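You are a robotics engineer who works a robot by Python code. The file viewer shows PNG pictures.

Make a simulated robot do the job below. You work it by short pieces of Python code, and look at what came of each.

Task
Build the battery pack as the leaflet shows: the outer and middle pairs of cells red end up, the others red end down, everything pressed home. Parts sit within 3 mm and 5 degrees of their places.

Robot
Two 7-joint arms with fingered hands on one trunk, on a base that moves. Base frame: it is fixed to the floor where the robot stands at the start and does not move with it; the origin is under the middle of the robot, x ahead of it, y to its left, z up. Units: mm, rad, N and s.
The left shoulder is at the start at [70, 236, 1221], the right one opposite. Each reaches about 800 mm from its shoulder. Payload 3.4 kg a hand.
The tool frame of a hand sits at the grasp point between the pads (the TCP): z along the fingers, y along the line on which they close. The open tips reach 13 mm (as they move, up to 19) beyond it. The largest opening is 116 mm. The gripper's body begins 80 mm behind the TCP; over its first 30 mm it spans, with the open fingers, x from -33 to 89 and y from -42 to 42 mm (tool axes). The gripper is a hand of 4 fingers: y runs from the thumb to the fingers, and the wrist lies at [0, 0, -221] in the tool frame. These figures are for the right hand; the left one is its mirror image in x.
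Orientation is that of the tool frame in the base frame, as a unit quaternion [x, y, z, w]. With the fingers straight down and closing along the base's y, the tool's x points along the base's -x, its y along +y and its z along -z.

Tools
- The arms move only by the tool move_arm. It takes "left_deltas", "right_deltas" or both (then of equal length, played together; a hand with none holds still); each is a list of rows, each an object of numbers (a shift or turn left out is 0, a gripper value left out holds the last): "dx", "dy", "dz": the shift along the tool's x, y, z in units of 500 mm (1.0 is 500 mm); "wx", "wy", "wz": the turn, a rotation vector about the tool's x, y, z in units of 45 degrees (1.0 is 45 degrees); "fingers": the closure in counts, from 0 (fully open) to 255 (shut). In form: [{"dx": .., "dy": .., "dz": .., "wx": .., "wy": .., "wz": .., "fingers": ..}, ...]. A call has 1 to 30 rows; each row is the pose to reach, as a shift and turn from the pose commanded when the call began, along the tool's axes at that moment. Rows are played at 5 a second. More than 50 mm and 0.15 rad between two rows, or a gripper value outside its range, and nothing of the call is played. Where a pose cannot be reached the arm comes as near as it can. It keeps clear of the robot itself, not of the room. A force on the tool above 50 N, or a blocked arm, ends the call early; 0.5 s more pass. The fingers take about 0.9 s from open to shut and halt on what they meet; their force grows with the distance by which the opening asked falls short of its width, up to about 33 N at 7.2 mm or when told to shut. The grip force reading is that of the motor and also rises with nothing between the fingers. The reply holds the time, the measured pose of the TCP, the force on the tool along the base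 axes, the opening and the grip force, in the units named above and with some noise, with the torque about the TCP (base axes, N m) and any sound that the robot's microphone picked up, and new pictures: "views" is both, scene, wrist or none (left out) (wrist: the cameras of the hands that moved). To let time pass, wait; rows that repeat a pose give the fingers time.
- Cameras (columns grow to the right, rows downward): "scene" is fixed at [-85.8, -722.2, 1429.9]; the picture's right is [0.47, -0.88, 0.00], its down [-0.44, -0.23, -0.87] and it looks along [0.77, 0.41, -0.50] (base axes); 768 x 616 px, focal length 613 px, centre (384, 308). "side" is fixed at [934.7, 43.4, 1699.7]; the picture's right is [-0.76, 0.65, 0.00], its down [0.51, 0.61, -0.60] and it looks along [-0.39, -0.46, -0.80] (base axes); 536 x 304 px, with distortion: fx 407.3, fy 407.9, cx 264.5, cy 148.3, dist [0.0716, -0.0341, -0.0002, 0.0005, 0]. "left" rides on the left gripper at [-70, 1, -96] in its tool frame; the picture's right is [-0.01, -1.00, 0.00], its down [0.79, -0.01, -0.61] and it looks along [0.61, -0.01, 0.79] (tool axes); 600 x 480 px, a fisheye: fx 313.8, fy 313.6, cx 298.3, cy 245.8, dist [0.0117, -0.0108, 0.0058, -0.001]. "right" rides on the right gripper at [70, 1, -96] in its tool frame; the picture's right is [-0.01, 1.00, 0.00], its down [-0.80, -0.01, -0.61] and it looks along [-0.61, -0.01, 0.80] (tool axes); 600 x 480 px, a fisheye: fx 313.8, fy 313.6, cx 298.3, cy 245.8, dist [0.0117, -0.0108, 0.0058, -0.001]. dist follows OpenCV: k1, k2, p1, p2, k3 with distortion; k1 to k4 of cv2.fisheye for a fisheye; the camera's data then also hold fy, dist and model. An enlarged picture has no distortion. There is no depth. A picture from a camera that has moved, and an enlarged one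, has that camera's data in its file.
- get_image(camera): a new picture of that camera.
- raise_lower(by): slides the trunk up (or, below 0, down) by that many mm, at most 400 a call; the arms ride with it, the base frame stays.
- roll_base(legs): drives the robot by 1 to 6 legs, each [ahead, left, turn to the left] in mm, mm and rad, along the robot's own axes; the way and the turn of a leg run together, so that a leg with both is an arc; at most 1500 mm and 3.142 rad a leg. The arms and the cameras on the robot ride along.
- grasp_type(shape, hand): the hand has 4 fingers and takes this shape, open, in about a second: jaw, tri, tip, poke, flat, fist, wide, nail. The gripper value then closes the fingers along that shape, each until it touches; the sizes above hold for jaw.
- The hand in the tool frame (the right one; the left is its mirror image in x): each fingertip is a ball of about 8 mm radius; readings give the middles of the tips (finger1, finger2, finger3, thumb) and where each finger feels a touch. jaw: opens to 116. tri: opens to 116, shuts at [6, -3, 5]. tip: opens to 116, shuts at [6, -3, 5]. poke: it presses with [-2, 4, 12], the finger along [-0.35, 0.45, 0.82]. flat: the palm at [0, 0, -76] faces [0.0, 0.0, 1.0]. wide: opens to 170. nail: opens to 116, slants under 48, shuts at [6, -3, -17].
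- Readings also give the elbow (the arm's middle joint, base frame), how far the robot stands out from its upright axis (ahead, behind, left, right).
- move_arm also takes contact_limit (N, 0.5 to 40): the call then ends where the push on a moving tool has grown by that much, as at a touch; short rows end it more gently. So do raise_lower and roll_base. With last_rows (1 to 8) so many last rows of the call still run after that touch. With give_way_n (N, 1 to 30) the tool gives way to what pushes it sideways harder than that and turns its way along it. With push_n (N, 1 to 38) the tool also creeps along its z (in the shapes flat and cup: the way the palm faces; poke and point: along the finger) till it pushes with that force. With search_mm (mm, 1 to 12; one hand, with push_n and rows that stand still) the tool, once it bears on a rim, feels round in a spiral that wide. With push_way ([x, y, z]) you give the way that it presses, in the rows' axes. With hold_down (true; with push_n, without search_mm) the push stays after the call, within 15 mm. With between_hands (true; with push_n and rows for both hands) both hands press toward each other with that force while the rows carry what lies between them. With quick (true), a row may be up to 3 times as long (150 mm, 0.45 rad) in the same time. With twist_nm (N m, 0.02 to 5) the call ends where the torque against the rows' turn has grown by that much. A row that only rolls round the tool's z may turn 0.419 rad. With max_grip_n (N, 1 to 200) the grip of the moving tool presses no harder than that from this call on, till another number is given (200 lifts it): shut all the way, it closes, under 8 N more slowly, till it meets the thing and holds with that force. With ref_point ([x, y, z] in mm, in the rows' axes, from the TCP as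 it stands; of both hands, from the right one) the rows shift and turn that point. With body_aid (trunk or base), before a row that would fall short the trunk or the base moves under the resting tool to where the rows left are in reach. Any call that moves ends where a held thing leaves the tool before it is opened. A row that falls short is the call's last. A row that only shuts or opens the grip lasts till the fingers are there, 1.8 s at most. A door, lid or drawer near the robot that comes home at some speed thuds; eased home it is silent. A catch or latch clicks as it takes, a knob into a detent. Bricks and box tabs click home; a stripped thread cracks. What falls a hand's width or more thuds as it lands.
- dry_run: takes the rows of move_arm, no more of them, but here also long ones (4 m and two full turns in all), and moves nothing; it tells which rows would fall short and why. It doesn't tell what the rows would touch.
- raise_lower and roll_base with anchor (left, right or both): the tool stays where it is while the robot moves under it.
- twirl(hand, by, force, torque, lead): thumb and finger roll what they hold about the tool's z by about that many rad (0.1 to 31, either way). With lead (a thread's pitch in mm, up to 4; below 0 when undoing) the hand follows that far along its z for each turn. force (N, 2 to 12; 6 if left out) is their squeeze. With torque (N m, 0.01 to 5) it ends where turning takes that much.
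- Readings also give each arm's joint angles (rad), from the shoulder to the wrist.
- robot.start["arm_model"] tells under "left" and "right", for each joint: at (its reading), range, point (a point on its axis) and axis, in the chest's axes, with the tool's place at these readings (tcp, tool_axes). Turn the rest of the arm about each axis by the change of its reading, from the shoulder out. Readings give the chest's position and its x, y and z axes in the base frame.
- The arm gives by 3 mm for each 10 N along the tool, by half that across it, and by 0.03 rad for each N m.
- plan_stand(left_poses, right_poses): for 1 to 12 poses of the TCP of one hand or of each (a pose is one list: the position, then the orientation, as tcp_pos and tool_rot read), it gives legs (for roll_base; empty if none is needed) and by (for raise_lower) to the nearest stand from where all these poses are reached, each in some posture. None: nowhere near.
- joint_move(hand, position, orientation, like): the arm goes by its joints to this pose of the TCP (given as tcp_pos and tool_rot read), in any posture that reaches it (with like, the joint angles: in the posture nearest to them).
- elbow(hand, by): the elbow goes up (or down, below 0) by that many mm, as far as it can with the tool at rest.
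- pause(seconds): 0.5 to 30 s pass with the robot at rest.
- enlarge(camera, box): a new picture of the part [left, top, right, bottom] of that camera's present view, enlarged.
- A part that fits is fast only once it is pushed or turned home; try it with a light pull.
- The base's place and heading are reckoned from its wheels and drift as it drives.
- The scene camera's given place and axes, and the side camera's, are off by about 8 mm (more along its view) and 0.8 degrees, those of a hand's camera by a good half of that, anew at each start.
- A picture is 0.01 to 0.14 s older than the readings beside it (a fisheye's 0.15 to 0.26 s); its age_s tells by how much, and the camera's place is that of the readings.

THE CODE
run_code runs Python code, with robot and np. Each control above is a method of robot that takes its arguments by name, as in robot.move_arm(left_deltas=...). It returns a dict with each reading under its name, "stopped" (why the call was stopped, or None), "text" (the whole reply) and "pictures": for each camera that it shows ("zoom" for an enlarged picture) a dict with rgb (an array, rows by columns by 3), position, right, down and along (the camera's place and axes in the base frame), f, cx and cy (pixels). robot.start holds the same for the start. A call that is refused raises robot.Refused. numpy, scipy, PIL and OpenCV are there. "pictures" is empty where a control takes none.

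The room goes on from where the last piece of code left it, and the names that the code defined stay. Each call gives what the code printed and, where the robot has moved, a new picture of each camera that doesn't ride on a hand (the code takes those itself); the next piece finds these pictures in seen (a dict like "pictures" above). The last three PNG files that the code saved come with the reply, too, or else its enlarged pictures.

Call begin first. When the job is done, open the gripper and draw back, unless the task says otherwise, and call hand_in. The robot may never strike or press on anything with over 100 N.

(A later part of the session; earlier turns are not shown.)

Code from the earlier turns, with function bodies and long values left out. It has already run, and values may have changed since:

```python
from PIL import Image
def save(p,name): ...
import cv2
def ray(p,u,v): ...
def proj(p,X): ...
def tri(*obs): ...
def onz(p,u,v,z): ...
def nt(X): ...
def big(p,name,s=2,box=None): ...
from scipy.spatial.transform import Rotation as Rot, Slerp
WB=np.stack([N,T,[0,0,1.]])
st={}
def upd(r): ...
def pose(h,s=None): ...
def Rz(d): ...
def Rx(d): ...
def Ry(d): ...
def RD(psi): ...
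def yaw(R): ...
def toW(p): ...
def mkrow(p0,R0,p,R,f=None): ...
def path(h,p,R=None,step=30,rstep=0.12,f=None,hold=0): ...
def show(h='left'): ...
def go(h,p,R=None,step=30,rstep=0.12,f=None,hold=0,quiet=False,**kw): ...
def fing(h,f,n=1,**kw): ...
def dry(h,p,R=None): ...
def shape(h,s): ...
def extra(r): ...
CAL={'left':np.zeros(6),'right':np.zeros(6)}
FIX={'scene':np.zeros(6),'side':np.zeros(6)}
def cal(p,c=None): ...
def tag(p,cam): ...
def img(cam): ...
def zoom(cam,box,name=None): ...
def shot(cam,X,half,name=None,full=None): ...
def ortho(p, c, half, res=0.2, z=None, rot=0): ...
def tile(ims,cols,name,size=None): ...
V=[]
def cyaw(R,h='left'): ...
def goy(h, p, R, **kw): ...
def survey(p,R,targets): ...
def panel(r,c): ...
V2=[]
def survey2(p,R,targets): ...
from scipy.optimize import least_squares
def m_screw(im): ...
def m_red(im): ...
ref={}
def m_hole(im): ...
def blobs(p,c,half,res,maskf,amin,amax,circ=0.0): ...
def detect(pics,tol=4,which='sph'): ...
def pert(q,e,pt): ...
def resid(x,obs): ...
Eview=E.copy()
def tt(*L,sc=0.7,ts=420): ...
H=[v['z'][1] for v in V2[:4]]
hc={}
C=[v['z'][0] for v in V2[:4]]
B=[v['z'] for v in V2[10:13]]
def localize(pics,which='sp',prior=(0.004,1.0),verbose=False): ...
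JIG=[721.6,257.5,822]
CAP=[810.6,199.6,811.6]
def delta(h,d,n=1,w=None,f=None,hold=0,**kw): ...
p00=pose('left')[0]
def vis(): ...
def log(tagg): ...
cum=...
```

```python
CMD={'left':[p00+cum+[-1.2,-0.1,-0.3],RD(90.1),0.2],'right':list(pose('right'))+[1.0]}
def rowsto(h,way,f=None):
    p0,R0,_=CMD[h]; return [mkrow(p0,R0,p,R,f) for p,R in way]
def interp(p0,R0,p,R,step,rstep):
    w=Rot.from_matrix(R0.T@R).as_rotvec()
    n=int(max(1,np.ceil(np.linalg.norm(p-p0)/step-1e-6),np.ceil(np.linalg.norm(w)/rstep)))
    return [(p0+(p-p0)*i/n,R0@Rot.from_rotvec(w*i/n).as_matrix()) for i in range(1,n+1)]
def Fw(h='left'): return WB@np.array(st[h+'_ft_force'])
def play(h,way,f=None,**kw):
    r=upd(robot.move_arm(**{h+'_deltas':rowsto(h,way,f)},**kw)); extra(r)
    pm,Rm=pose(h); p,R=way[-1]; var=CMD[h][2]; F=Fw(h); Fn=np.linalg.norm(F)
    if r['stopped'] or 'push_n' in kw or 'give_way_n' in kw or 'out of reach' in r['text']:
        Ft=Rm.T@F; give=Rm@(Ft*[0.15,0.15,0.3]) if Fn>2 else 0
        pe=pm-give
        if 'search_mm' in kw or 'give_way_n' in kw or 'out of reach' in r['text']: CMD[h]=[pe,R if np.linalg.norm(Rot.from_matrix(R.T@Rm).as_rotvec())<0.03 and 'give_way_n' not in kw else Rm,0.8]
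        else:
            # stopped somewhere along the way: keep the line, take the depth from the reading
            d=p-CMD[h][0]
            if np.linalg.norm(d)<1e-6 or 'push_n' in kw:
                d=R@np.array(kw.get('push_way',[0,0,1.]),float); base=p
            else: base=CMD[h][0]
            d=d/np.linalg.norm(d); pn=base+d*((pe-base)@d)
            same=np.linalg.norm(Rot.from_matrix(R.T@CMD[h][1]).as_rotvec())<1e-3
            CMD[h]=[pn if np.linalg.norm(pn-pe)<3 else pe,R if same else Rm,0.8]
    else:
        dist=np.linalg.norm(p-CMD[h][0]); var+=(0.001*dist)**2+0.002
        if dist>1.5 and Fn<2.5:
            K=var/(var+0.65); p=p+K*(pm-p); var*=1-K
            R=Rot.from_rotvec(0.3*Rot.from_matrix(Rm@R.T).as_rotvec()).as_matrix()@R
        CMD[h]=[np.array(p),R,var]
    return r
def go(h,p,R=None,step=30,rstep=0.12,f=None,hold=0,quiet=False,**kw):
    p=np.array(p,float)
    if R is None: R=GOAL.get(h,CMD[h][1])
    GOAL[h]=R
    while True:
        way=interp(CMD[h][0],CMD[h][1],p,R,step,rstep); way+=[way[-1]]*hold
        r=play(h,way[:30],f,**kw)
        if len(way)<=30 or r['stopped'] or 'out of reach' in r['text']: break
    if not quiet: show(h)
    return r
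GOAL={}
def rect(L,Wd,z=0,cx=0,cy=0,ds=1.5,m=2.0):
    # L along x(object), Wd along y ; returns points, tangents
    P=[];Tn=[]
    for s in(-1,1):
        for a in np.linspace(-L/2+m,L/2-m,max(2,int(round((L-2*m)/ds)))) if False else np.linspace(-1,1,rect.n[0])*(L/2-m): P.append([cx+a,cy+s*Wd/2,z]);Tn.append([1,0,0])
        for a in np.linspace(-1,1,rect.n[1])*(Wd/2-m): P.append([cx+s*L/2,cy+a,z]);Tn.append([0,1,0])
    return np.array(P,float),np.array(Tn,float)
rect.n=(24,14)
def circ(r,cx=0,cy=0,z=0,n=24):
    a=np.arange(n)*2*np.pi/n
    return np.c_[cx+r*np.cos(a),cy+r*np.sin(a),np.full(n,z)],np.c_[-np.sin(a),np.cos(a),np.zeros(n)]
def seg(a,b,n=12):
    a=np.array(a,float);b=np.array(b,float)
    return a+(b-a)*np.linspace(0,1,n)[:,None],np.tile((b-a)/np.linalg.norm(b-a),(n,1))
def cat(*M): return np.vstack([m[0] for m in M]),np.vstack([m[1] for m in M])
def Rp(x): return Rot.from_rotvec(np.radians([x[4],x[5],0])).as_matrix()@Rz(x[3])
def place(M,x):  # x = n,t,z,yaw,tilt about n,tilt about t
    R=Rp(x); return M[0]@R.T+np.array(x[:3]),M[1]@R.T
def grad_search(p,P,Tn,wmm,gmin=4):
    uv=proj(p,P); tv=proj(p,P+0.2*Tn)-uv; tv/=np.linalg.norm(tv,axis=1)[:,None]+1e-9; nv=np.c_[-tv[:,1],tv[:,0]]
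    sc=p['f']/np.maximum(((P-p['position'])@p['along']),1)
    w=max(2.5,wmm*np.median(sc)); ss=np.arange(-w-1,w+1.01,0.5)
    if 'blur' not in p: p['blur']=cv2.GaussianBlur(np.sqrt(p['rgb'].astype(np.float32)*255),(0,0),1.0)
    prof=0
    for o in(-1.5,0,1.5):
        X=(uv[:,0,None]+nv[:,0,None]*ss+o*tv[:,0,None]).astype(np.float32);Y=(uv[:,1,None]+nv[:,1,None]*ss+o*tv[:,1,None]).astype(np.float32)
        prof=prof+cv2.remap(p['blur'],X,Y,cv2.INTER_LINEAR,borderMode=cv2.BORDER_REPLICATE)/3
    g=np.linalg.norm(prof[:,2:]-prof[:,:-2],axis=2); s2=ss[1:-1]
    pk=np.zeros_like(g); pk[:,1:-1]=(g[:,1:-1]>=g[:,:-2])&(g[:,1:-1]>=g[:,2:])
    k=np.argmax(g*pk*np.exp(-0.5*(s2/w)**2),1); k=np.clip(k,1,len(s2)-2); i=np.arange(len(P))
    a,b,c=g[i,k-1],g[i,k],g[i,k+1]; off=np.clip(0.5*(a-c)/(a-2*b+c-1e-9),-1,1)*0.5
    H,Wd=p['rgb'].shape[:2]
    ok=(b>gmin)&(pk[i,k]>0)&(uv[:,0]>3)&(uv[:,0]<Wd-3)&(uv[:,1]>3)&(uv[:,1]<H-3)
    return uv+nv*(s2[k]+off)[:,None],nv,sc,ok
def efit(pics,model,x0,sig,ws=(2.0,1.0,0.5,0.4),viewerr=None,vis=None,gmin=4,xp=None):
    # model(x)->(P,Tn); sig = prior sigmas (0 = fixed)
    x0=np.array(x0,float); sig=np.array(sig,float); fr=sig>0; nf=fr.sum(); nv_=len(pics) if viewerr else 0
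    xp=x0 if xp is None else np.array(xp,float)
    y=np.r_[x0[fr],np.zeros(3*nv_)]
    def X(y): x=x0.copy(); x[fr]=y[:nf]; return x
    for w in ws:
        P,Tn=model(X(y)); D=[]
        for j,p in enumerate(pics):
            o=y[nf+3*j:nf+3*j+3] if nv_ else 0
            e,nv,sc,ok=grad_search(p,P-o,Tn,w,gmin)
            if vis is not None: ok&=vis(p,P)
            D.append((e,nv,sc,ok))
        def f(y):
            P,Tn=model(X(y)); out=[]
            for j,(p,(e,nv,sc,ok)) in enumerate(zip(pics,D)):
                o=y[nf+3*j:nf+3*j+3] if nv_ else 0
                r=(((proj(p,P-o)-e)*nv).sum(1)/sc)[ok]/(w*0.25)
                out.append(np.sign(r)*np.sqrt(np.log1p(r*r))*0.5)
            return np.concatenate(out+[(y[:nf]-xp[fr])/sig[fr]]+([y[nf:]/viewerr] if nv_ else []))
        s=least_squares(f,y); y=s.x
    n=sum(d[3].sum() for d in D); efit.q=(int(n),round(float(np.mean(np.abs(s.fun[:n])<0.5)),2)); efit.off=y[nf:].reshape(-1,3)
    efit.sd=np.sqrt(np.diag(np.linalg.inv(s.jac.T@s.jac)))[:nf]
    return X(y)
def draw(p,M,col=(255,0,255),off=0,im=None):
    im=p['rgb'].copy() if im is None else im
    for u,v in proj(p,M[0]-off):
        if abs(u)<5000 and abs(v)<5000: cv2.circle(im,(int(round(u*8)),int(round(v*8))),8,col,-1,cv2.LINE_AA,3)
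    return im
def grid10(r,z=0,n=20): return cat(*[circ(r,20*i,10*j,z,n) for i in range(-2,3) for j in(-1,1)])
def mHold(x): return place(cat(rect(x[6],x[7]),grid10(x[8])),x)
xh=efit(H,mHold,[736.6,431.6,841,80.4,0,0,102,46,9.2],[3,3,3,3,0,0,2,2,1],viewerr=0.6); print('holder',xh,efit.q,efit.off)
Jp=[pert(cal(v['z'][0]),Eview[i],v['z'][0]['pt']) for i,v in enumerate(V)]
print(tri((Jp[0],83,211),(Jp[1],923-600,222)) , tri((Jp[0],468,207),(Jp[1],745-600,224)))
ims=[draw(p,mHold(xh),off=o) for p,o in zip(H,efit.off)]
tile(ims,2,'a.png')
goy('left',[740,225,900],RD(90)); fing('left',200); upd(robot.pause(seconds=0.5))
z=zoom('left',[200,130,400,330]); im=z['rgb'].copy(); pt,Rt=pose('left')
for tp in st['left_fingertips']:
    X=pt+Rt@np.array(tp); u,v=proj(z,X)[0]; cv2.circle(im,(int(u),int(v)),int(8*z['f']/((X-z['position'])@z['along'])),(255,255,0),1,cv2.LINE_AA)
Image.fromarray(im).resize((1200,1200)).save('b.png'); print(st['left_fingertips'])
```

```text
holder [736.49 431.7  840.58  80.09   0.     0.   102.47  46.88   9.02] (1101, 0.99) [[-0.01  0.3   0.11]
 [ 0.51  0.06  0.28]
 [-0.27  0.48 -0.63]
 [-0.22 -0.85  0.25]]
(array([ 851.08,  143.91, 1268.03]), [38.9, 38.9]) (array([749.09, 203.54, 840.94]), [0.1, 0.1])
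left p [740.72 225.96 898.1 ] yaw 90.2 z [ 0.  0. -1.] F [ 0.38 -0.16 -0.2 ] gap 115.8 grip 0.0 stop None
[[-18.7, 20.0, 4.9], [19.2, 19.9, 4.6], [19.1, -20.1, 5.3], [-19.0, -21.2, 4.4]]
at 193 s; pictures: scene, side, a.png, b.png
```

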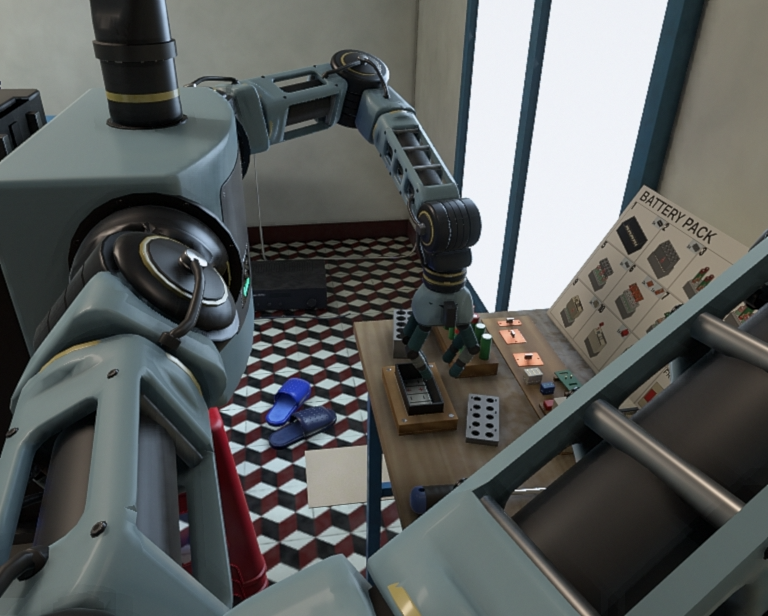

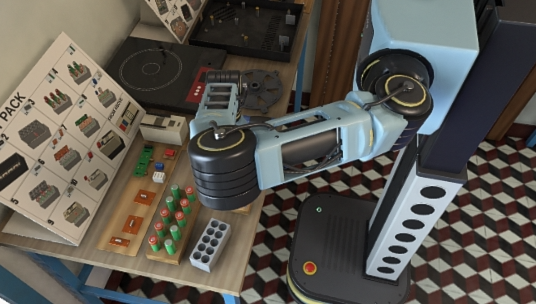

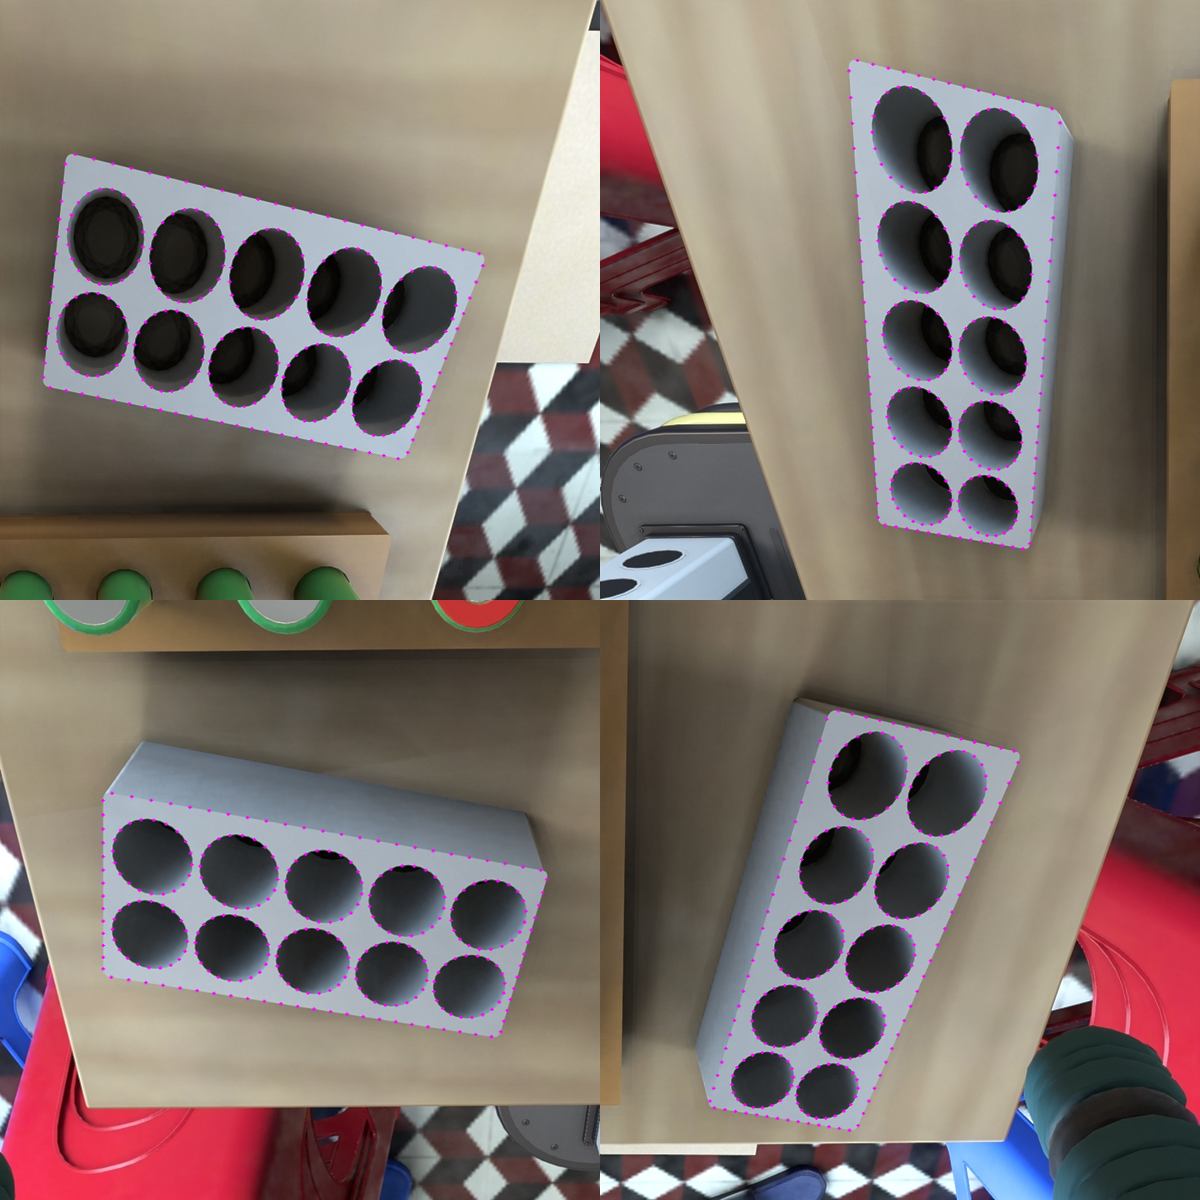

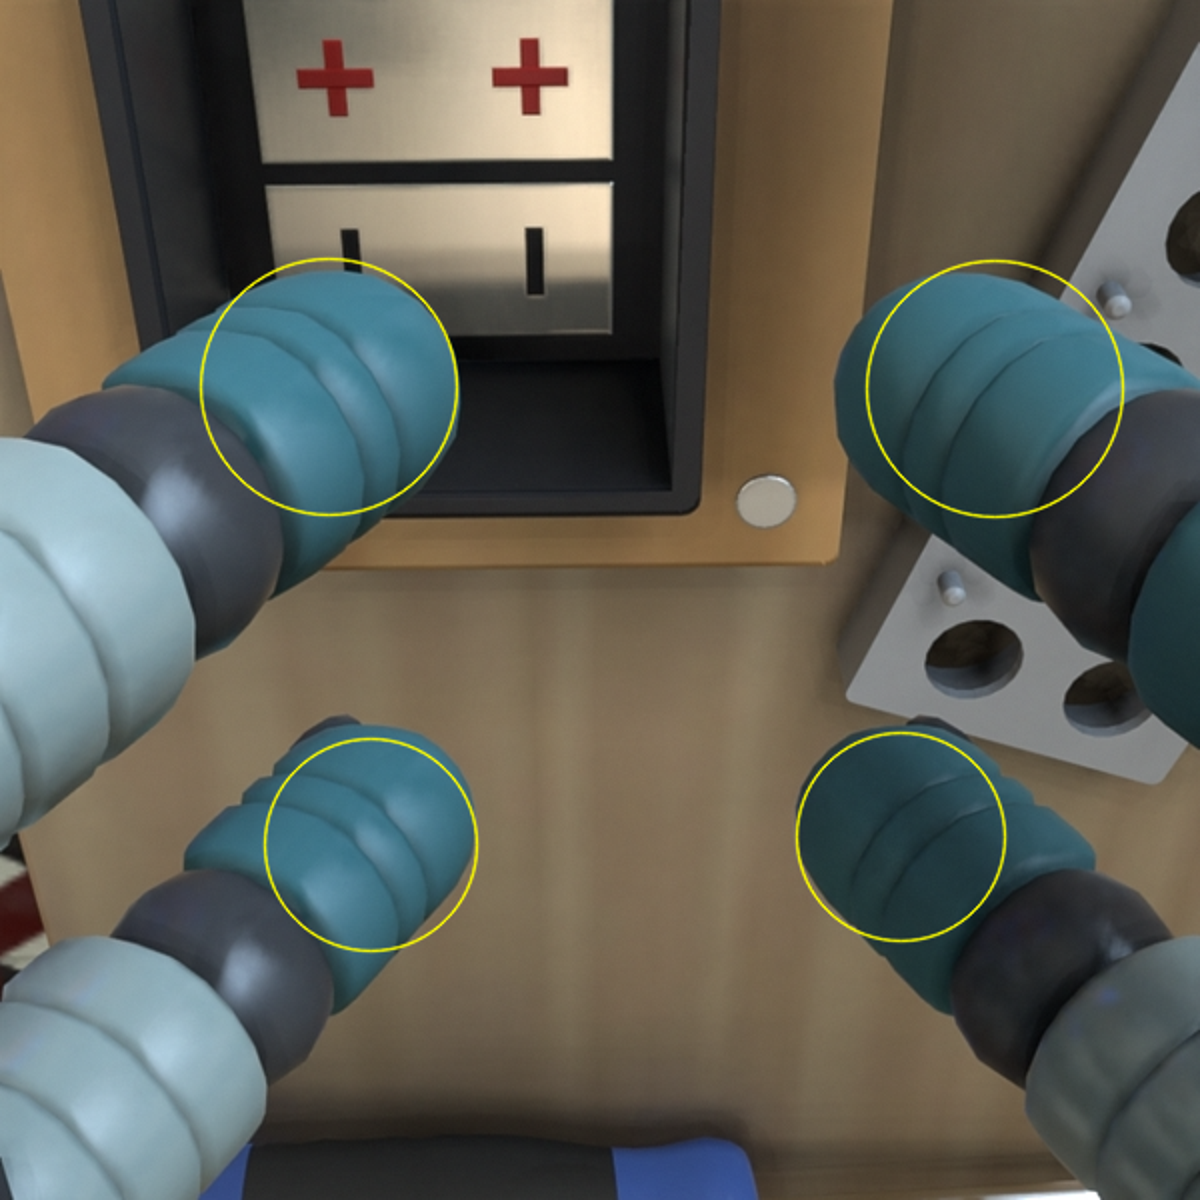

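```python
def mTray(x): return place(cat(rect(x[6],x[7],m=3),rect(x[8],x[9],m=2)),x)
xt=efit(Jp,mTray,[721.6,257.5,841,91,0,0,109,54,104,48.5],[3,3,3,3,0,0,3,3,3,3],ws=(1.2,0.8,0.5,0.4),gmin=2); print('tray',xt,efit.q)
tile([draw(p,mTray(xt)) for p in (Jp[1],Jp[2],Jp[6],Jp[9])],2,'a.png')
Cp=[pert(cal(v['z'][1]),Eview[i],v['z'][1]['pt']) for i,v in enumerate(V)]
def mCap(x): return place(cat(rect(x[6],x[7]),grid10(x[8])),x)
xc=efit(Cp,mCap,[810.6,199.6,811.6,71.8,0,0,102,46,6.2],[3,3,3,3,0,0,3,3,1]); print('cap',xc,efit.q)
print('cap bottom corner',tri((Cp[2],269,172),(Cp[9],0,0))[0] if 0 else '')
def mCellTop(x): return place(circ(x[6],n=40),x)
tile([ortho(p,[835,400,866],(40,90),0.15) for p in C],1,'b.png',0.6)
```

```text
tray [721.59 257.41 840.37  90.91   0.     0.   109.51  53.73 104.5   48.23] (1518, 0.58)
cap [810.52 199.6  811.87  71.78   0.     0.   102.79  47.04   6.15] (2758, 0.87)
cap bottom corner
at 193 s; pictures: a.png, b.png
```

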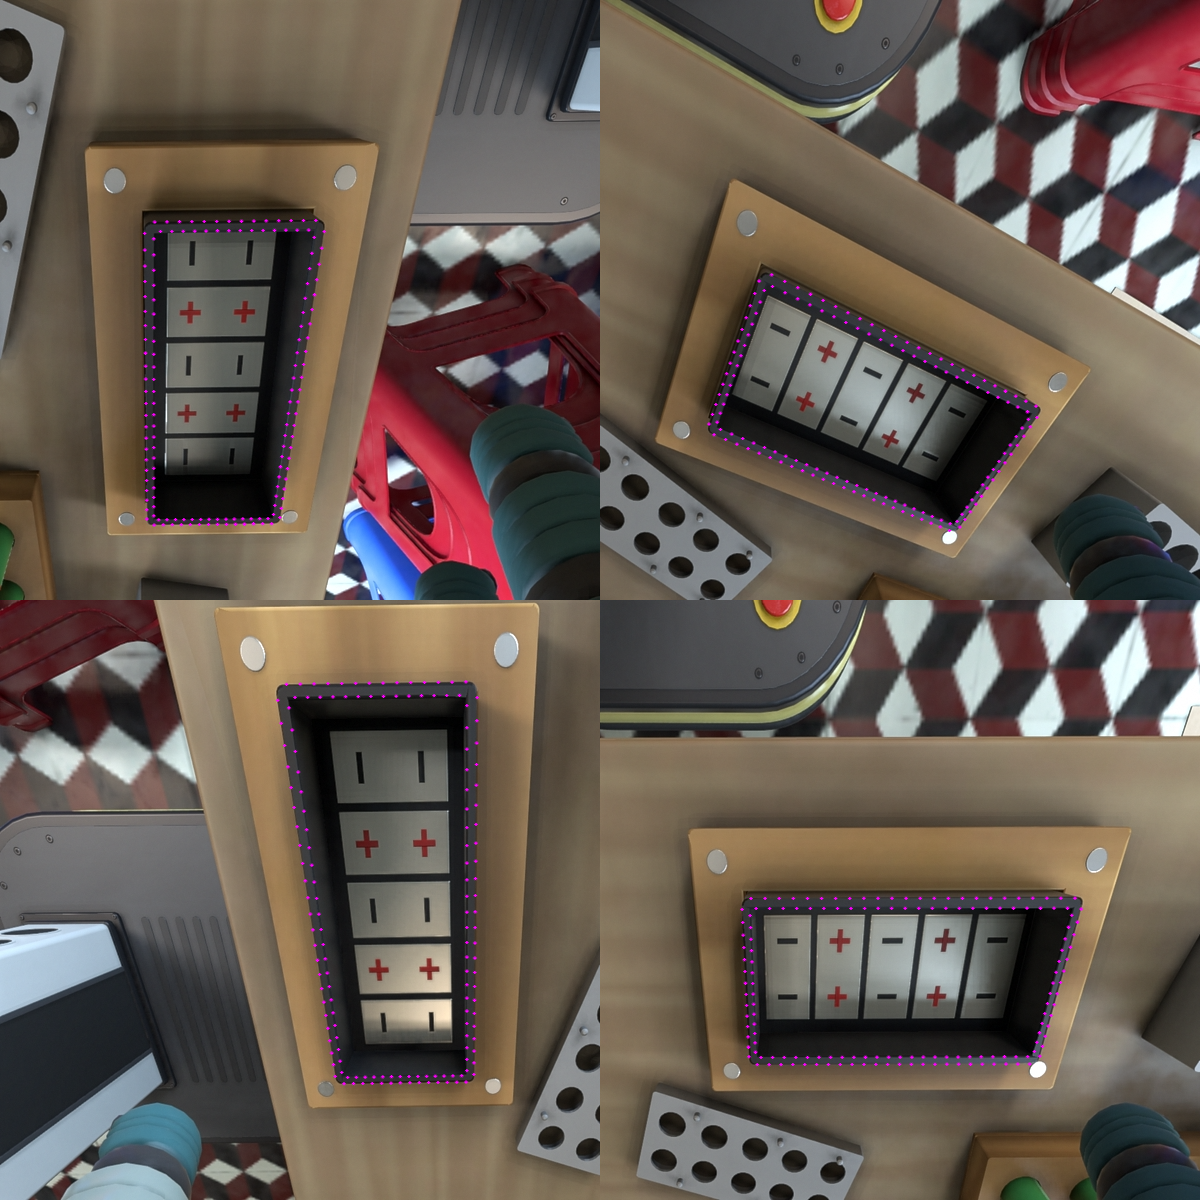

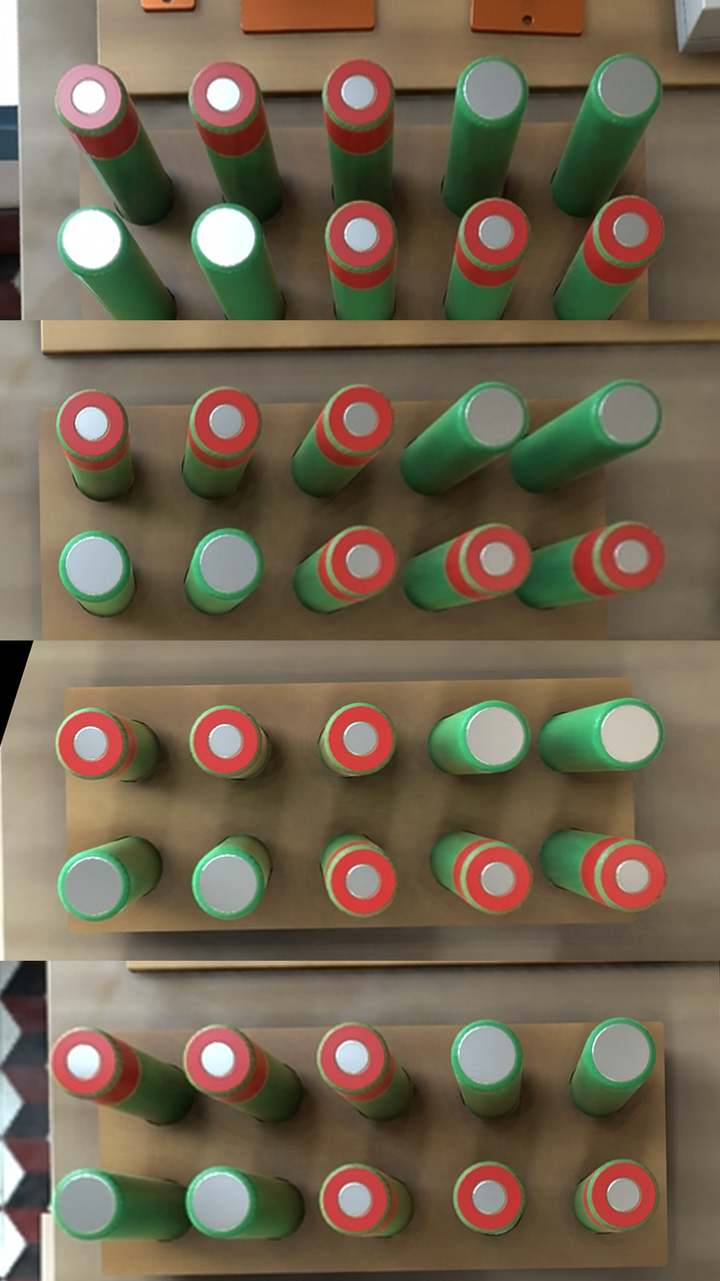

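```python
RED_UP={(0,0):1,(0,1):1,(0,2):1,(0,3):0,(0,4):0,(1,0):0,(1,1):0,(1,2):1,(1,3):1,(1,4):1}  # (row near/far, col from -t)
def m_sil(im): return (im.min(2)>0.8*im.max(2))&(im.min(2)>95)
cobs={k:[] for k in RED_UP}
for p in C:
    for X,uv,a in blobs(p,[835,400,869],90,0.15,m_sil,35,200,0.85):
        k=(int(round((X[0]-816)/36)),int(round((X[1]-333.5)/33.5)))
        if k in cobs: cobs[k].append((p,*uv))
CELL={}
for k in cobs:
    CELL[k],e=tri(*cobs[k]); print(k,RED_UP[k],CELL[k],e)
goy('left',[720,60,1050],RD(0),f=0); upd(robot.pause(seconds=0.5))
fs=img('scene');fd=img('side')
zs1=shot('scene',[760,230,820],75,full=fs);zs2=shot('scene',[790,410,850],75,full=fs)
zd1=shot('side',[760,230,820],75,full=fd);zd2=shot('side',[790,410,850],75,full=fd)
tile([zs1,zs2],2,'a.png');tile([zd1,zd2],2,'b.png',1.5)
```

```text
(0, 0) 1 [816.17 333.83 868.81] [0.3, 0.6, 0.7, 0.8]
(0, 1) 1 [815.57 366.96 868.87] [0.3, 0.6, 0.6, 0.7]
(0, 2) 1 [814.98 400.07 868.87] [0.3, 0.6, 0.5, 0.7]
(0, 3) 0 [814.34 433.09 868.82] [0.2, 0.6, 0.5, 0.6]
(0, 4) 0 [813.78 466.23 868.74] [0.2, 0.6, 0.3, 0.6]
(1, 0) 0 [851.13 334.37 868.94] [0.4, 0.7, 0.7, 0.8]
(1, 1) 0 [850.54 367.48 868.95] [0.3, 0.6, 0.7, 0.8]
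(1, 2) 1 [850.07 400.69 868.86] [0.3, 0.6, 0.6, 0.7]
(1, 3) 1 [849.48 433.79 868.78] [0.3, 0.6, 0.5, 0.7]
(1, 4) 1 [848.93 466.97 868.63] [0.3, 0.6, 0.4, 0.7]
left p [ 719.6   59.7 1048.9] yaw -0.3 z [-0.01  0.   -1.  ] F [-0.1 -0.3  0.7] gap 115.6 grip 0.1 stop None
at 197 s; pictures: scene, side, a.png, b.png
```

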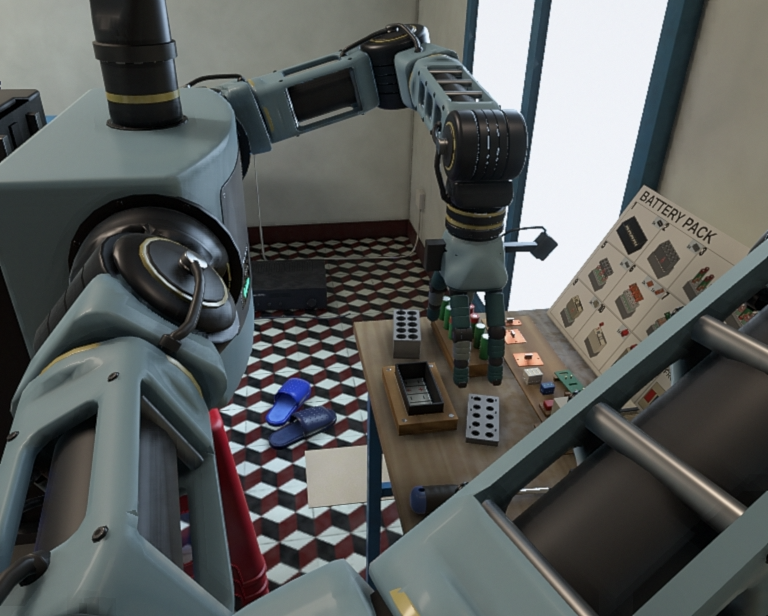

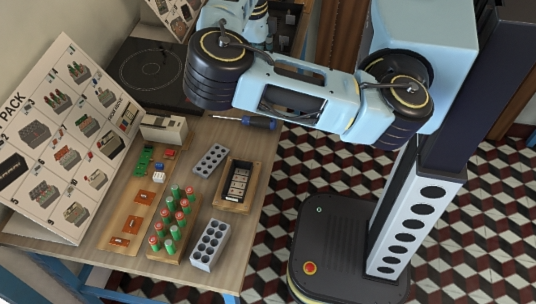

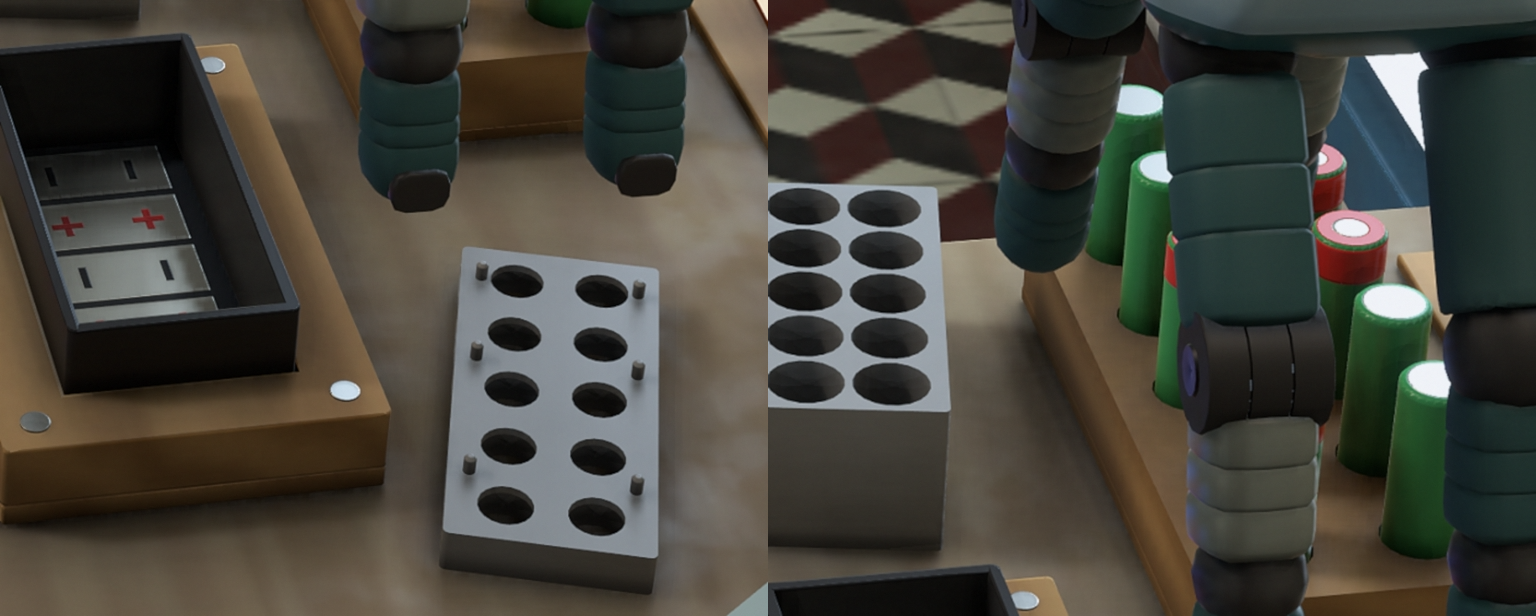

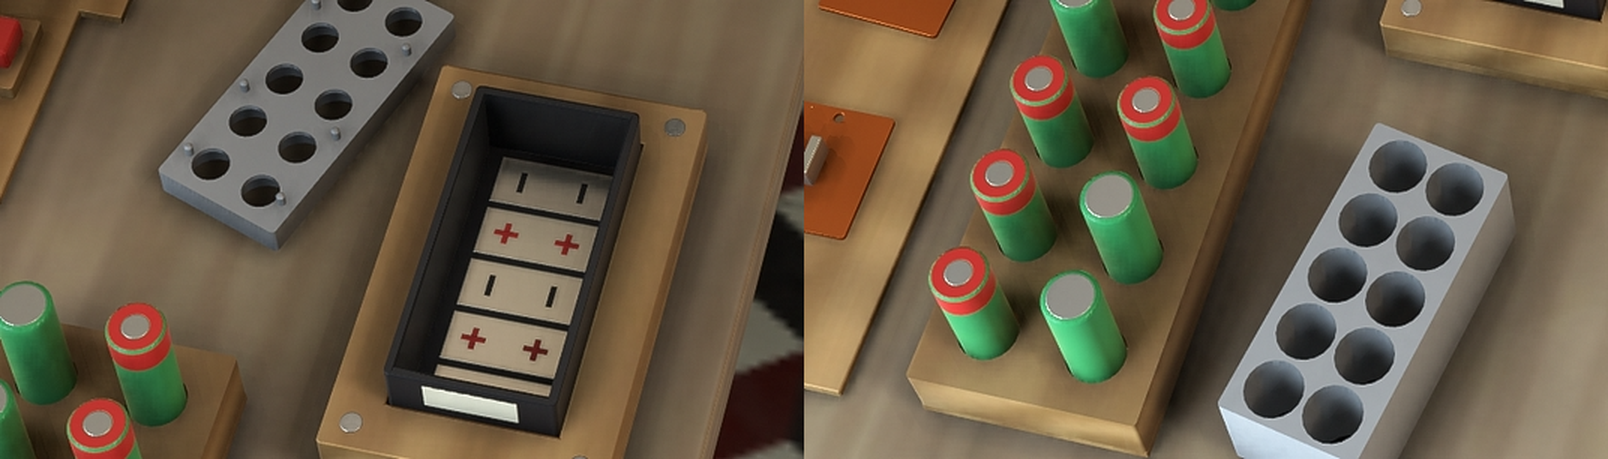

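```python
def fitfixed(cam,L):
    def f(c):
        return np.concatenate([(proj(cal(p,c),X)[0]-np.array(uv))/0.7 for p,X,uv in L]+[c/np.r_[[0.02]*3,[12]*3]])
    s=least_squares(f,np.zeros(6),x_scale=[0.01]*3+[10]*3,loss='soft_l1'); FIX[cam]=s.x; print(cam,np.degrees(s.x[:3]),s.x[3:],np.round(s.fun[:-6]*0.7,1))
fitfixed('scene',[(zs1,ref['s3'],(35,421)),(zs1,ref['s1'],(345,390)),(zs1,ref['s0'],(212,65)),(zs1,ref['p0'],(148,218.5)),(zs1,ref['p2'],(67,227)),
 (zs1,ref['h0'],(517,281)),(zs1,ref['h1'],(601,291)),(zs1,ref['h8'],(505,505)),(zs1,ref['h9'],(597,516)),(zs2,CELL[1,2],(1352-768,227.5)),(zs2,CELL[1,1],(1394-768,300)),(zs2,CELL[0,4],(1136-768,99))])
q=1.5
fitfixed('side',[(zd1,ref['s1'],(461/q,89/q)),(zd1,ref['s3'],(674/q,127/q)),(zd1,ref['s0'],(350/q,422/q)),(zd1,ref['p1'],(506/q,234/q)),(zd1,ref['p2'],(535/q,350/q)),(zd1,ref['h0'],(260/q,191/q)),(zd1,ref['h1'],(210/q,164/q)),
 (zd1,CELL[0,0],(134/q,328/q)),(zd1,CELL[0,1],(96/q,423/q)),(zd2,CELL[1,4],((957-804)/q,272/q)),(zd2,CELL[1,2],((1039-804)/q,78/q)),(zd2,CELL[0,4],((1070-804)/q,296/q))])
zs1=cal(zs1);zs2=cal(zs2)
for nm,p,top,bot in [('cap',zs1,(443,531,811.9),(440,566)),('cap',zs1,(657,557,811.9),(653,594)),('holder',zs2,(950-768,411,840.6),(941-768,548))]:
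    X=onz(p,*top); o,d=ray(p,*bot); k=((X-o)[:2]@d[:2])/(d[:2]@d[:2]); print(nm,X,o+k*d)
go('left',[730,110,900],RD(90),f=200)
go('left',[730,110,835])
go('left',[730,110,808],step=2,contact_limit=3); print(st['left_fingertips'],CMD['left'][0])
upd(robot.pause(seconds=0.6)); show(); print(st['left_fingertips']); shot('scene',[730,110,820],60,'a.png')
go('left',[730,110,900])
```

```text
scene [-0.22 -1.4   0.57] [ 15.95  17.03 -21.04] [ 0.  -2.7 -0.5 -1.   0.4  1.7  0.7  0.6  0.8 -0.6  0.   2.1  0.5  2.5  0.1  0.  -0.9  0.5 -0.6 -3.5 -0.1 -3.8 -0.3  0.3]
side [-1.17  0.83  0.65] [ 13.32  23.29 -27.78] [ 0.1  1.2 -0.1  1.7  2.  -2.7 -0.2 -0.2  0.7 -0.7 -0.1 -0.8  0.  -0.5 -0.6  1.4  0.1  1.8  0.1 -0.2 -1.3  0.6  0.  -0.7]
cap [772.32 157.75 811.9 ] [772.56 157.66 801.81]
cap [816.77 143.7  811.9 ] [817.1  143.55 801.29]
holder [749.29 374.43 840.6 ] [749.25 374.44 802.29]
left p [729.2  110.78 898.4 ] yaw 89.8 z [-0. -0. -1.] F [ 0.07  0.58 -0.4 ] gap 24.5 grip 0.1 stop None
left p [728.7  109.14 834.7 ] yaw 89.7 z [ 0.  0. -1.] F [-0.24 -0.32  0.1 ] gap 24.6 grip 0.1 stop None
   >> left_touch: [-, [19.2, 21.2, 14.0], -, -]
   >> stopped in row 13 (left hand): the force on the tool changed by as much as was asked; the commanded pose now lies on the row's line, as far along as the tool got
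left p [729.96 111.45 813.6 ] yaw 89.7 z [ 0. -0. -1.] F [-0.94 -0.41  1.6 ] gap 24.7 grip 0.0 stop stopped in row 13 (left hand): the force on the tool changed by as much as was asked; the commanded pose now lies on the row's line, as far along as the tool got
[[-19.3, 20.7, 5.1], [18.7, 20.3, 5.5], [19.2, -21.1, 5.0], [-19.4, -21.1, 4.7]] [729.95 109.97 813.59]
left p [730.02 111.53 813.6 ] yaw 89.8 z [ 0. -0. -1.] F [-0.42  0.44  0.4 ] gap 24.7 grip 0.1 stop None
[[-19.3, 20.7, 5.1], [18.9, 21.3, 5.0], [19.2, -21.1, 5.0], [-19.4, -21.1, 4.7]]
left p [730.52 108.89 900.1 ] yaw 90.3 z [ 0.  0. -1.] F [ 0.22 -0.04  0.2 ] gap 24.7 grip 0.0 stop None
at 207 s; pictures: scene, side, a.png
```

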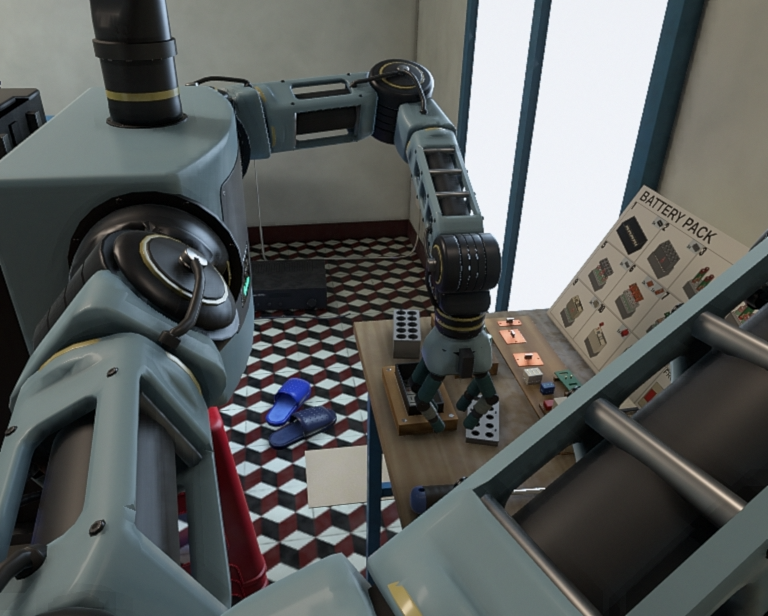

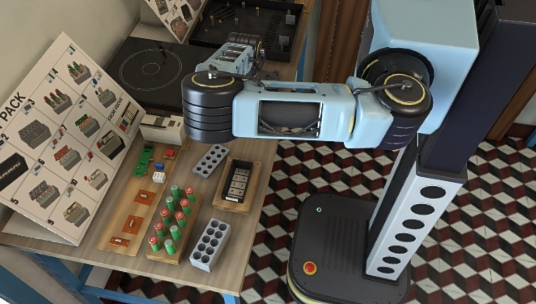

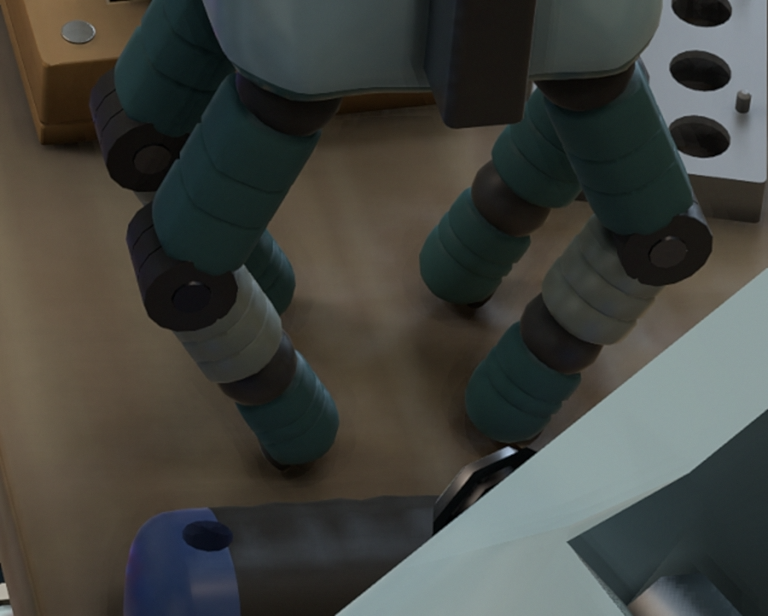

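```python
DZ=-1.6
for k in ref: ref[k]=ref[k]+[0,0,DZ]
for k in CELL: CELL[k]=CELL[k]+[0,0,DZ]
for x in (xh,xt,xc): x[2]+=DZ
CAL['left'][5]+=0.6
def fitfixed(cam,L):
    def f(c):
        return np.concatenate([(proj(cal(p,c),X)[0]-np.array(uv))/0.7 for p,X,uv in L]+[c/np.r_[[0.05]*3,[40]*3]])
    s=least_squares(f,np.zeros(6),x_scale=[0.01]*3+[10]*3); FIX[cam]=s.x; print(cam,np.degrees(s.x[:3]),s.x[3:],np.round(s.fun[:-6]*0.7,1))
fitfixed('scene',[(zs1,ref['s3'],(35,421)),(zs1,ref['s1'],(345,390)),(zs1,ref['s0'],(212,65)),(zs1,ref['p0'],(148,218.5)),(zs1,ref['p2'],(67,227)),
 (zs1,ref['h0'],(517,281)),(zs1,ref['h1'],(601,291)),(zs1,ref['h8'],(505,505)),(zs1,ref['h9'],(597,516)),(zs2,CELL[1,2],(1352-768,227.5)),(zs2,CELL[1,1],(1394-768,300)),(zs2,CELL[0,4],(1136-768,99))])
fitfixed('side',[(zd1,ref['s1'],(461/q,89/q)),(zd1,ref['s3'],(674/q,127/q)),(zd1,ref['s0'],(350/q,422/q)),(zd1,ref['p1'],(506/q,234/q)),(zd1,ref['p2'],(535/q,350/q)),(zd1,ref['h0'],(260/q,191/q)),(zd1,ref['h1'],(210/q,164/q)),
 (zd1,CELL[0,0],(134/q,328/q)),(zd1,CELL[0,1],(96/q,423/q)),(zd2,CELL[1,4],((957-804)/q,272/q)),(zd2,CELL[1,2],((1039-804)/q,78/q)),(zd2,CELL[0,4],((1070-804)/q,296/q))])
raw=robot.get_image(camera='left')['pictures']['left']; print(raw['position'].tolist(),raw['right'].tolist(),raw['along'].tolist())
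allp=[v['full'] for v in V+V2]
Mp=np.array([p['Rt'].T@(p['position0']-p['pt']) for p in allp]); print(Mp.mean(0),Mp.std(0))
MR=Rot.from_matrix([p['Rt'].T@np.stack([p['right0'],p['down0'],p['along0']],1) for p in allp]); MRm=MR.mean().as_matrix(); print(np.round(MRm,4),np.degrees((MR*MR.mean().inv()).magnitude()))
MOUNT={'left':(np.median(Mp,0),MRm)}
def tag(p,cam):
    p['cam']=cam
    M=np.stack([p['right'],p['down'],p['along']],1); U,_,Vt=np.linalg.svd(M); M=U@Vt
    p['right'],p['down'],p['along']=M.T
    for k in('position','right','down','along'): p[k+'0']=p[k].copy()
    if cam in MOUNT:
        p['Rt']=M@MOUNT[cam][1].T; p['pt']=p['position0']-p['Rt']@MOUNT[cam][0]
    elif cam in CAL: p['pt'],p['Rt']=pose(cam)
    return cal(p)
def cnt(g): return float(np.clip(255*(1-g/116),0,255))
go('left',[730,250,930],RD(85),f=cnt(55),quiet=True)
go('left',[736.5,431.7,900],RD(80.1))
go('left',[736.5,431.7,860])
upd(robot.pause(seconds=0.5))
z=shot('left',[736.5,431.7,839],62)
x=efit([z],mHold,xh,[2,2,2,1,0,0,0,0,0]); print(x,efit.q)
Image.fromarray(draw(z,mHold(x))).save('a.png'); shot('scene',[750,430,850],70,'b.png')
```

```text
scene [-0.22 -1.41  0.56] [ 15.51  16.16 -21.94] [ 0.5 -2.7 -0.4 -0.9  0.5  2.2  0.9  0.9  1.2 -0.3 -0.2  2.3  0.2  2.7 -0.  -0.1 -1.1  0.5 -0.8 -2.6 -0.4 -3.  -0.3  1.4]
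side [-1.29  0.94  0.58] [ 15.8   24.62 -31.15] [-0.   1.1 -0.1  1.7  2.1 -2.7 -0.3 -0.2  0.7 -0.6 -0.4 -0.8 -0.4 -0.6 -0.6  1.1  0.1  1.6  0.  -0.3 -1.4  0.4  0.1 -0.7]
[586.1, -470.0, 995.0] [0.6173, -0.7867, -0.0004] [-0.4767, -0.3737, -0.7957]
[-69.46   0.73 -95.63] [0.94 1.03 0.76]
[[-0.01  0.8   0.61]
 [-1.   -0.01 -0.01]
 [ 0.   -0.61  0.8 ]] [0.11 0.2  0.18 0.06 0.01 0.12 0.11 0.09 0.09 0.09 0.07 0.11 0.14 0.08 0.15 0.08 0.07 0.12 0.09 0.16 0.18 0.09 0.08]
left p [735.46 431.13 898.8 ] yaw 80.5 z [-0.01 -0.   -1.  ] F [-0.  -0.5  0.5] gap 54.6 grip 0.1 stop None
left p [735.57 431.93 858.8 ] yaw 80.0 z [ 0.    0.01 -1.  ] F [ 0.8  -0.11  0.8 ] gap 54.9 grip 0.0 stop None
[734.56 431.7  837.56  80.07   0.     0.   102.47  46.88   9.02] (259, 0.98)
at 213 s; pictures: scene, side, a.png, b.png
```

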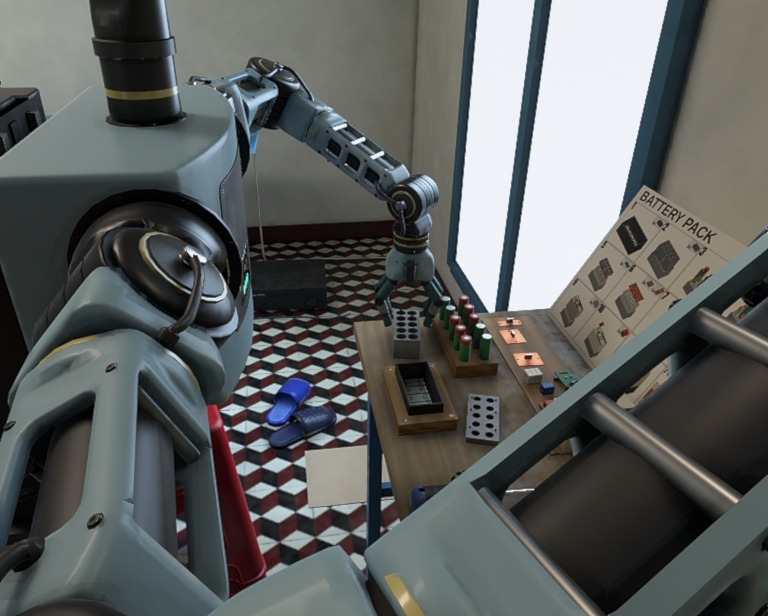

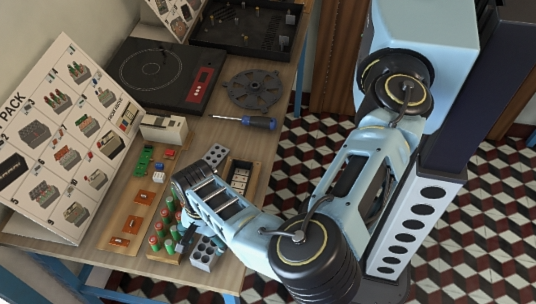

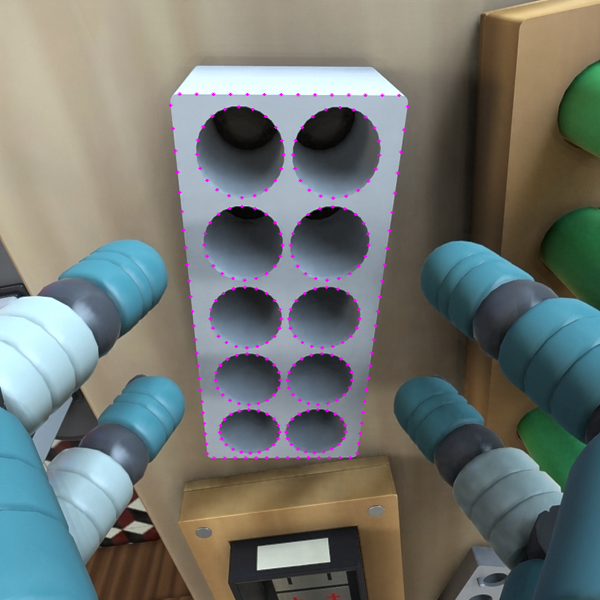

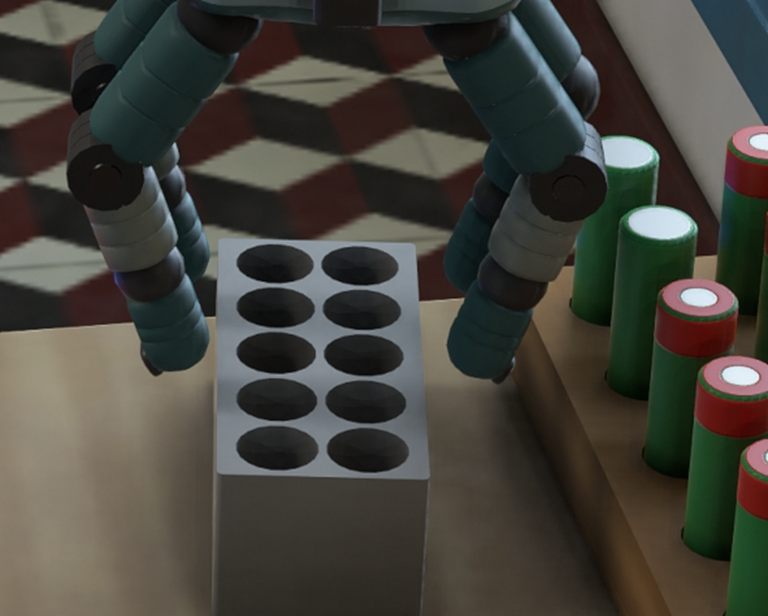

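```python
c0=CMD['left'][0].copy(); cum=np.zeros(3); res=[]
for d in [[0,0,0],[0,0,3],[0,0,3],[0.5,0,0],[0.5,0,0],[-1,0,0],[0,0.5,0],[0,-0.5,0],[0,0,-3],[0,0,-3],[0,0,10],[0,0,-10],[0,0,5],[0,0,-5],[0,0,2],[0,0,-2]]:
    delta('left',d); cum+=d; upd(robot.pause(seconds=0.6))
    z=shot('left',[736.5,431.7,839],62); x=efit([z],mHold,xh,[2,2,2,1,0,0,0,0,0],ws=(2,1,0.5))
    true=z['pt']-(x[:3]-xh[:3])
    res.append(np.r_[pose('left')[0]-c0-cum,z['pt']-c0-cum,true-c0-cum]); print(cum,res[-1])
res=np.array(res); print(res.mean(0),res.std(0))
Image.fromarray(draw(z,mHold(x))).save('a.png')
```

```text
[0. 0. 0.] [-0.78  0.1  -1.32 -0.19  0.65 -1.19  1.57  0.61  0.29]
[0. 0. 3.] [ 0.71  0.23  0.18 -0.6  -0.06 -0.52  1.5   0.42  0.12]
[0. 0. 6.] [-0.97  1.   -1.12 -0.17  0.48 -0.37  1.31  0.41  0.03]
[0.5 0.  6. ] [-1.39  0.94 -1.12 -0.69  0.48 -0.37  0.83  0.37  0.  ]
[1. 0. 6.] [ 0.04 -0.16  0.08  0.41  1.15 -1.41  1.21  0.04  0.48]
[0. 0. 6.] [ 0.9  -0.18  0.08  1.4   1.15 -1.41  2.15  0.03  0.23]
[0.  0.5 6. ] [ 0.07  0.21 -0.22 -0.16 -1.28 -0.58  1.31 -0.35  0.14]
[0. 0. 6.] [ 0.13  0.79 -0.22 -0.16 -0.78 -0.58  1.3   0.14  0.17]
[0. 0. 3.] [ 0.07  0.21  0.38  0.08  0.54 -0.11  1.3  -0.12  0.63]
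[0. 0. 0.] [-1.22 -0.32 -0.02 -0.42 -0.15  0.33  1.34 -0.21  0.79]
[ 0.  0. 10.] [-0.56  1.7   0.38 -1.29  0.87 -0.23  1.35  0.41  0.5 ]
[0. 0. 0.] [-1.26 -0.54 -0.12  1.16  0.16 -0.25  1.17  0.28  0.39]
[0. 0. 5.] [-0.57  0.7  -0.22  0.03  0.26  0.04  1.06  0.27  0.39]
[0. 0. 0.] [ 0.01  0.63 -1.52  0.27  0.44 -0.46  1.24  0.08  0.72]
[0. 0. 2.] [-0.94 -0.28 -0.22  0.15  0.27 -0.59  1.19  0.01  0.29]
[0. 0. 0.] [-0.58 -0.3   1.08 -0.15  0.04  0.85  1.12 -0.05  0.76]
[-0.4   0.3  -0.25 -0.02  0.26 -0.43  1.31  0.15  0.37] [0.67 0.59 0.68 0.63 0.62 0.57 0.27 0.26 0.25]
at 231 s; pictures: scene, side, a.png
```

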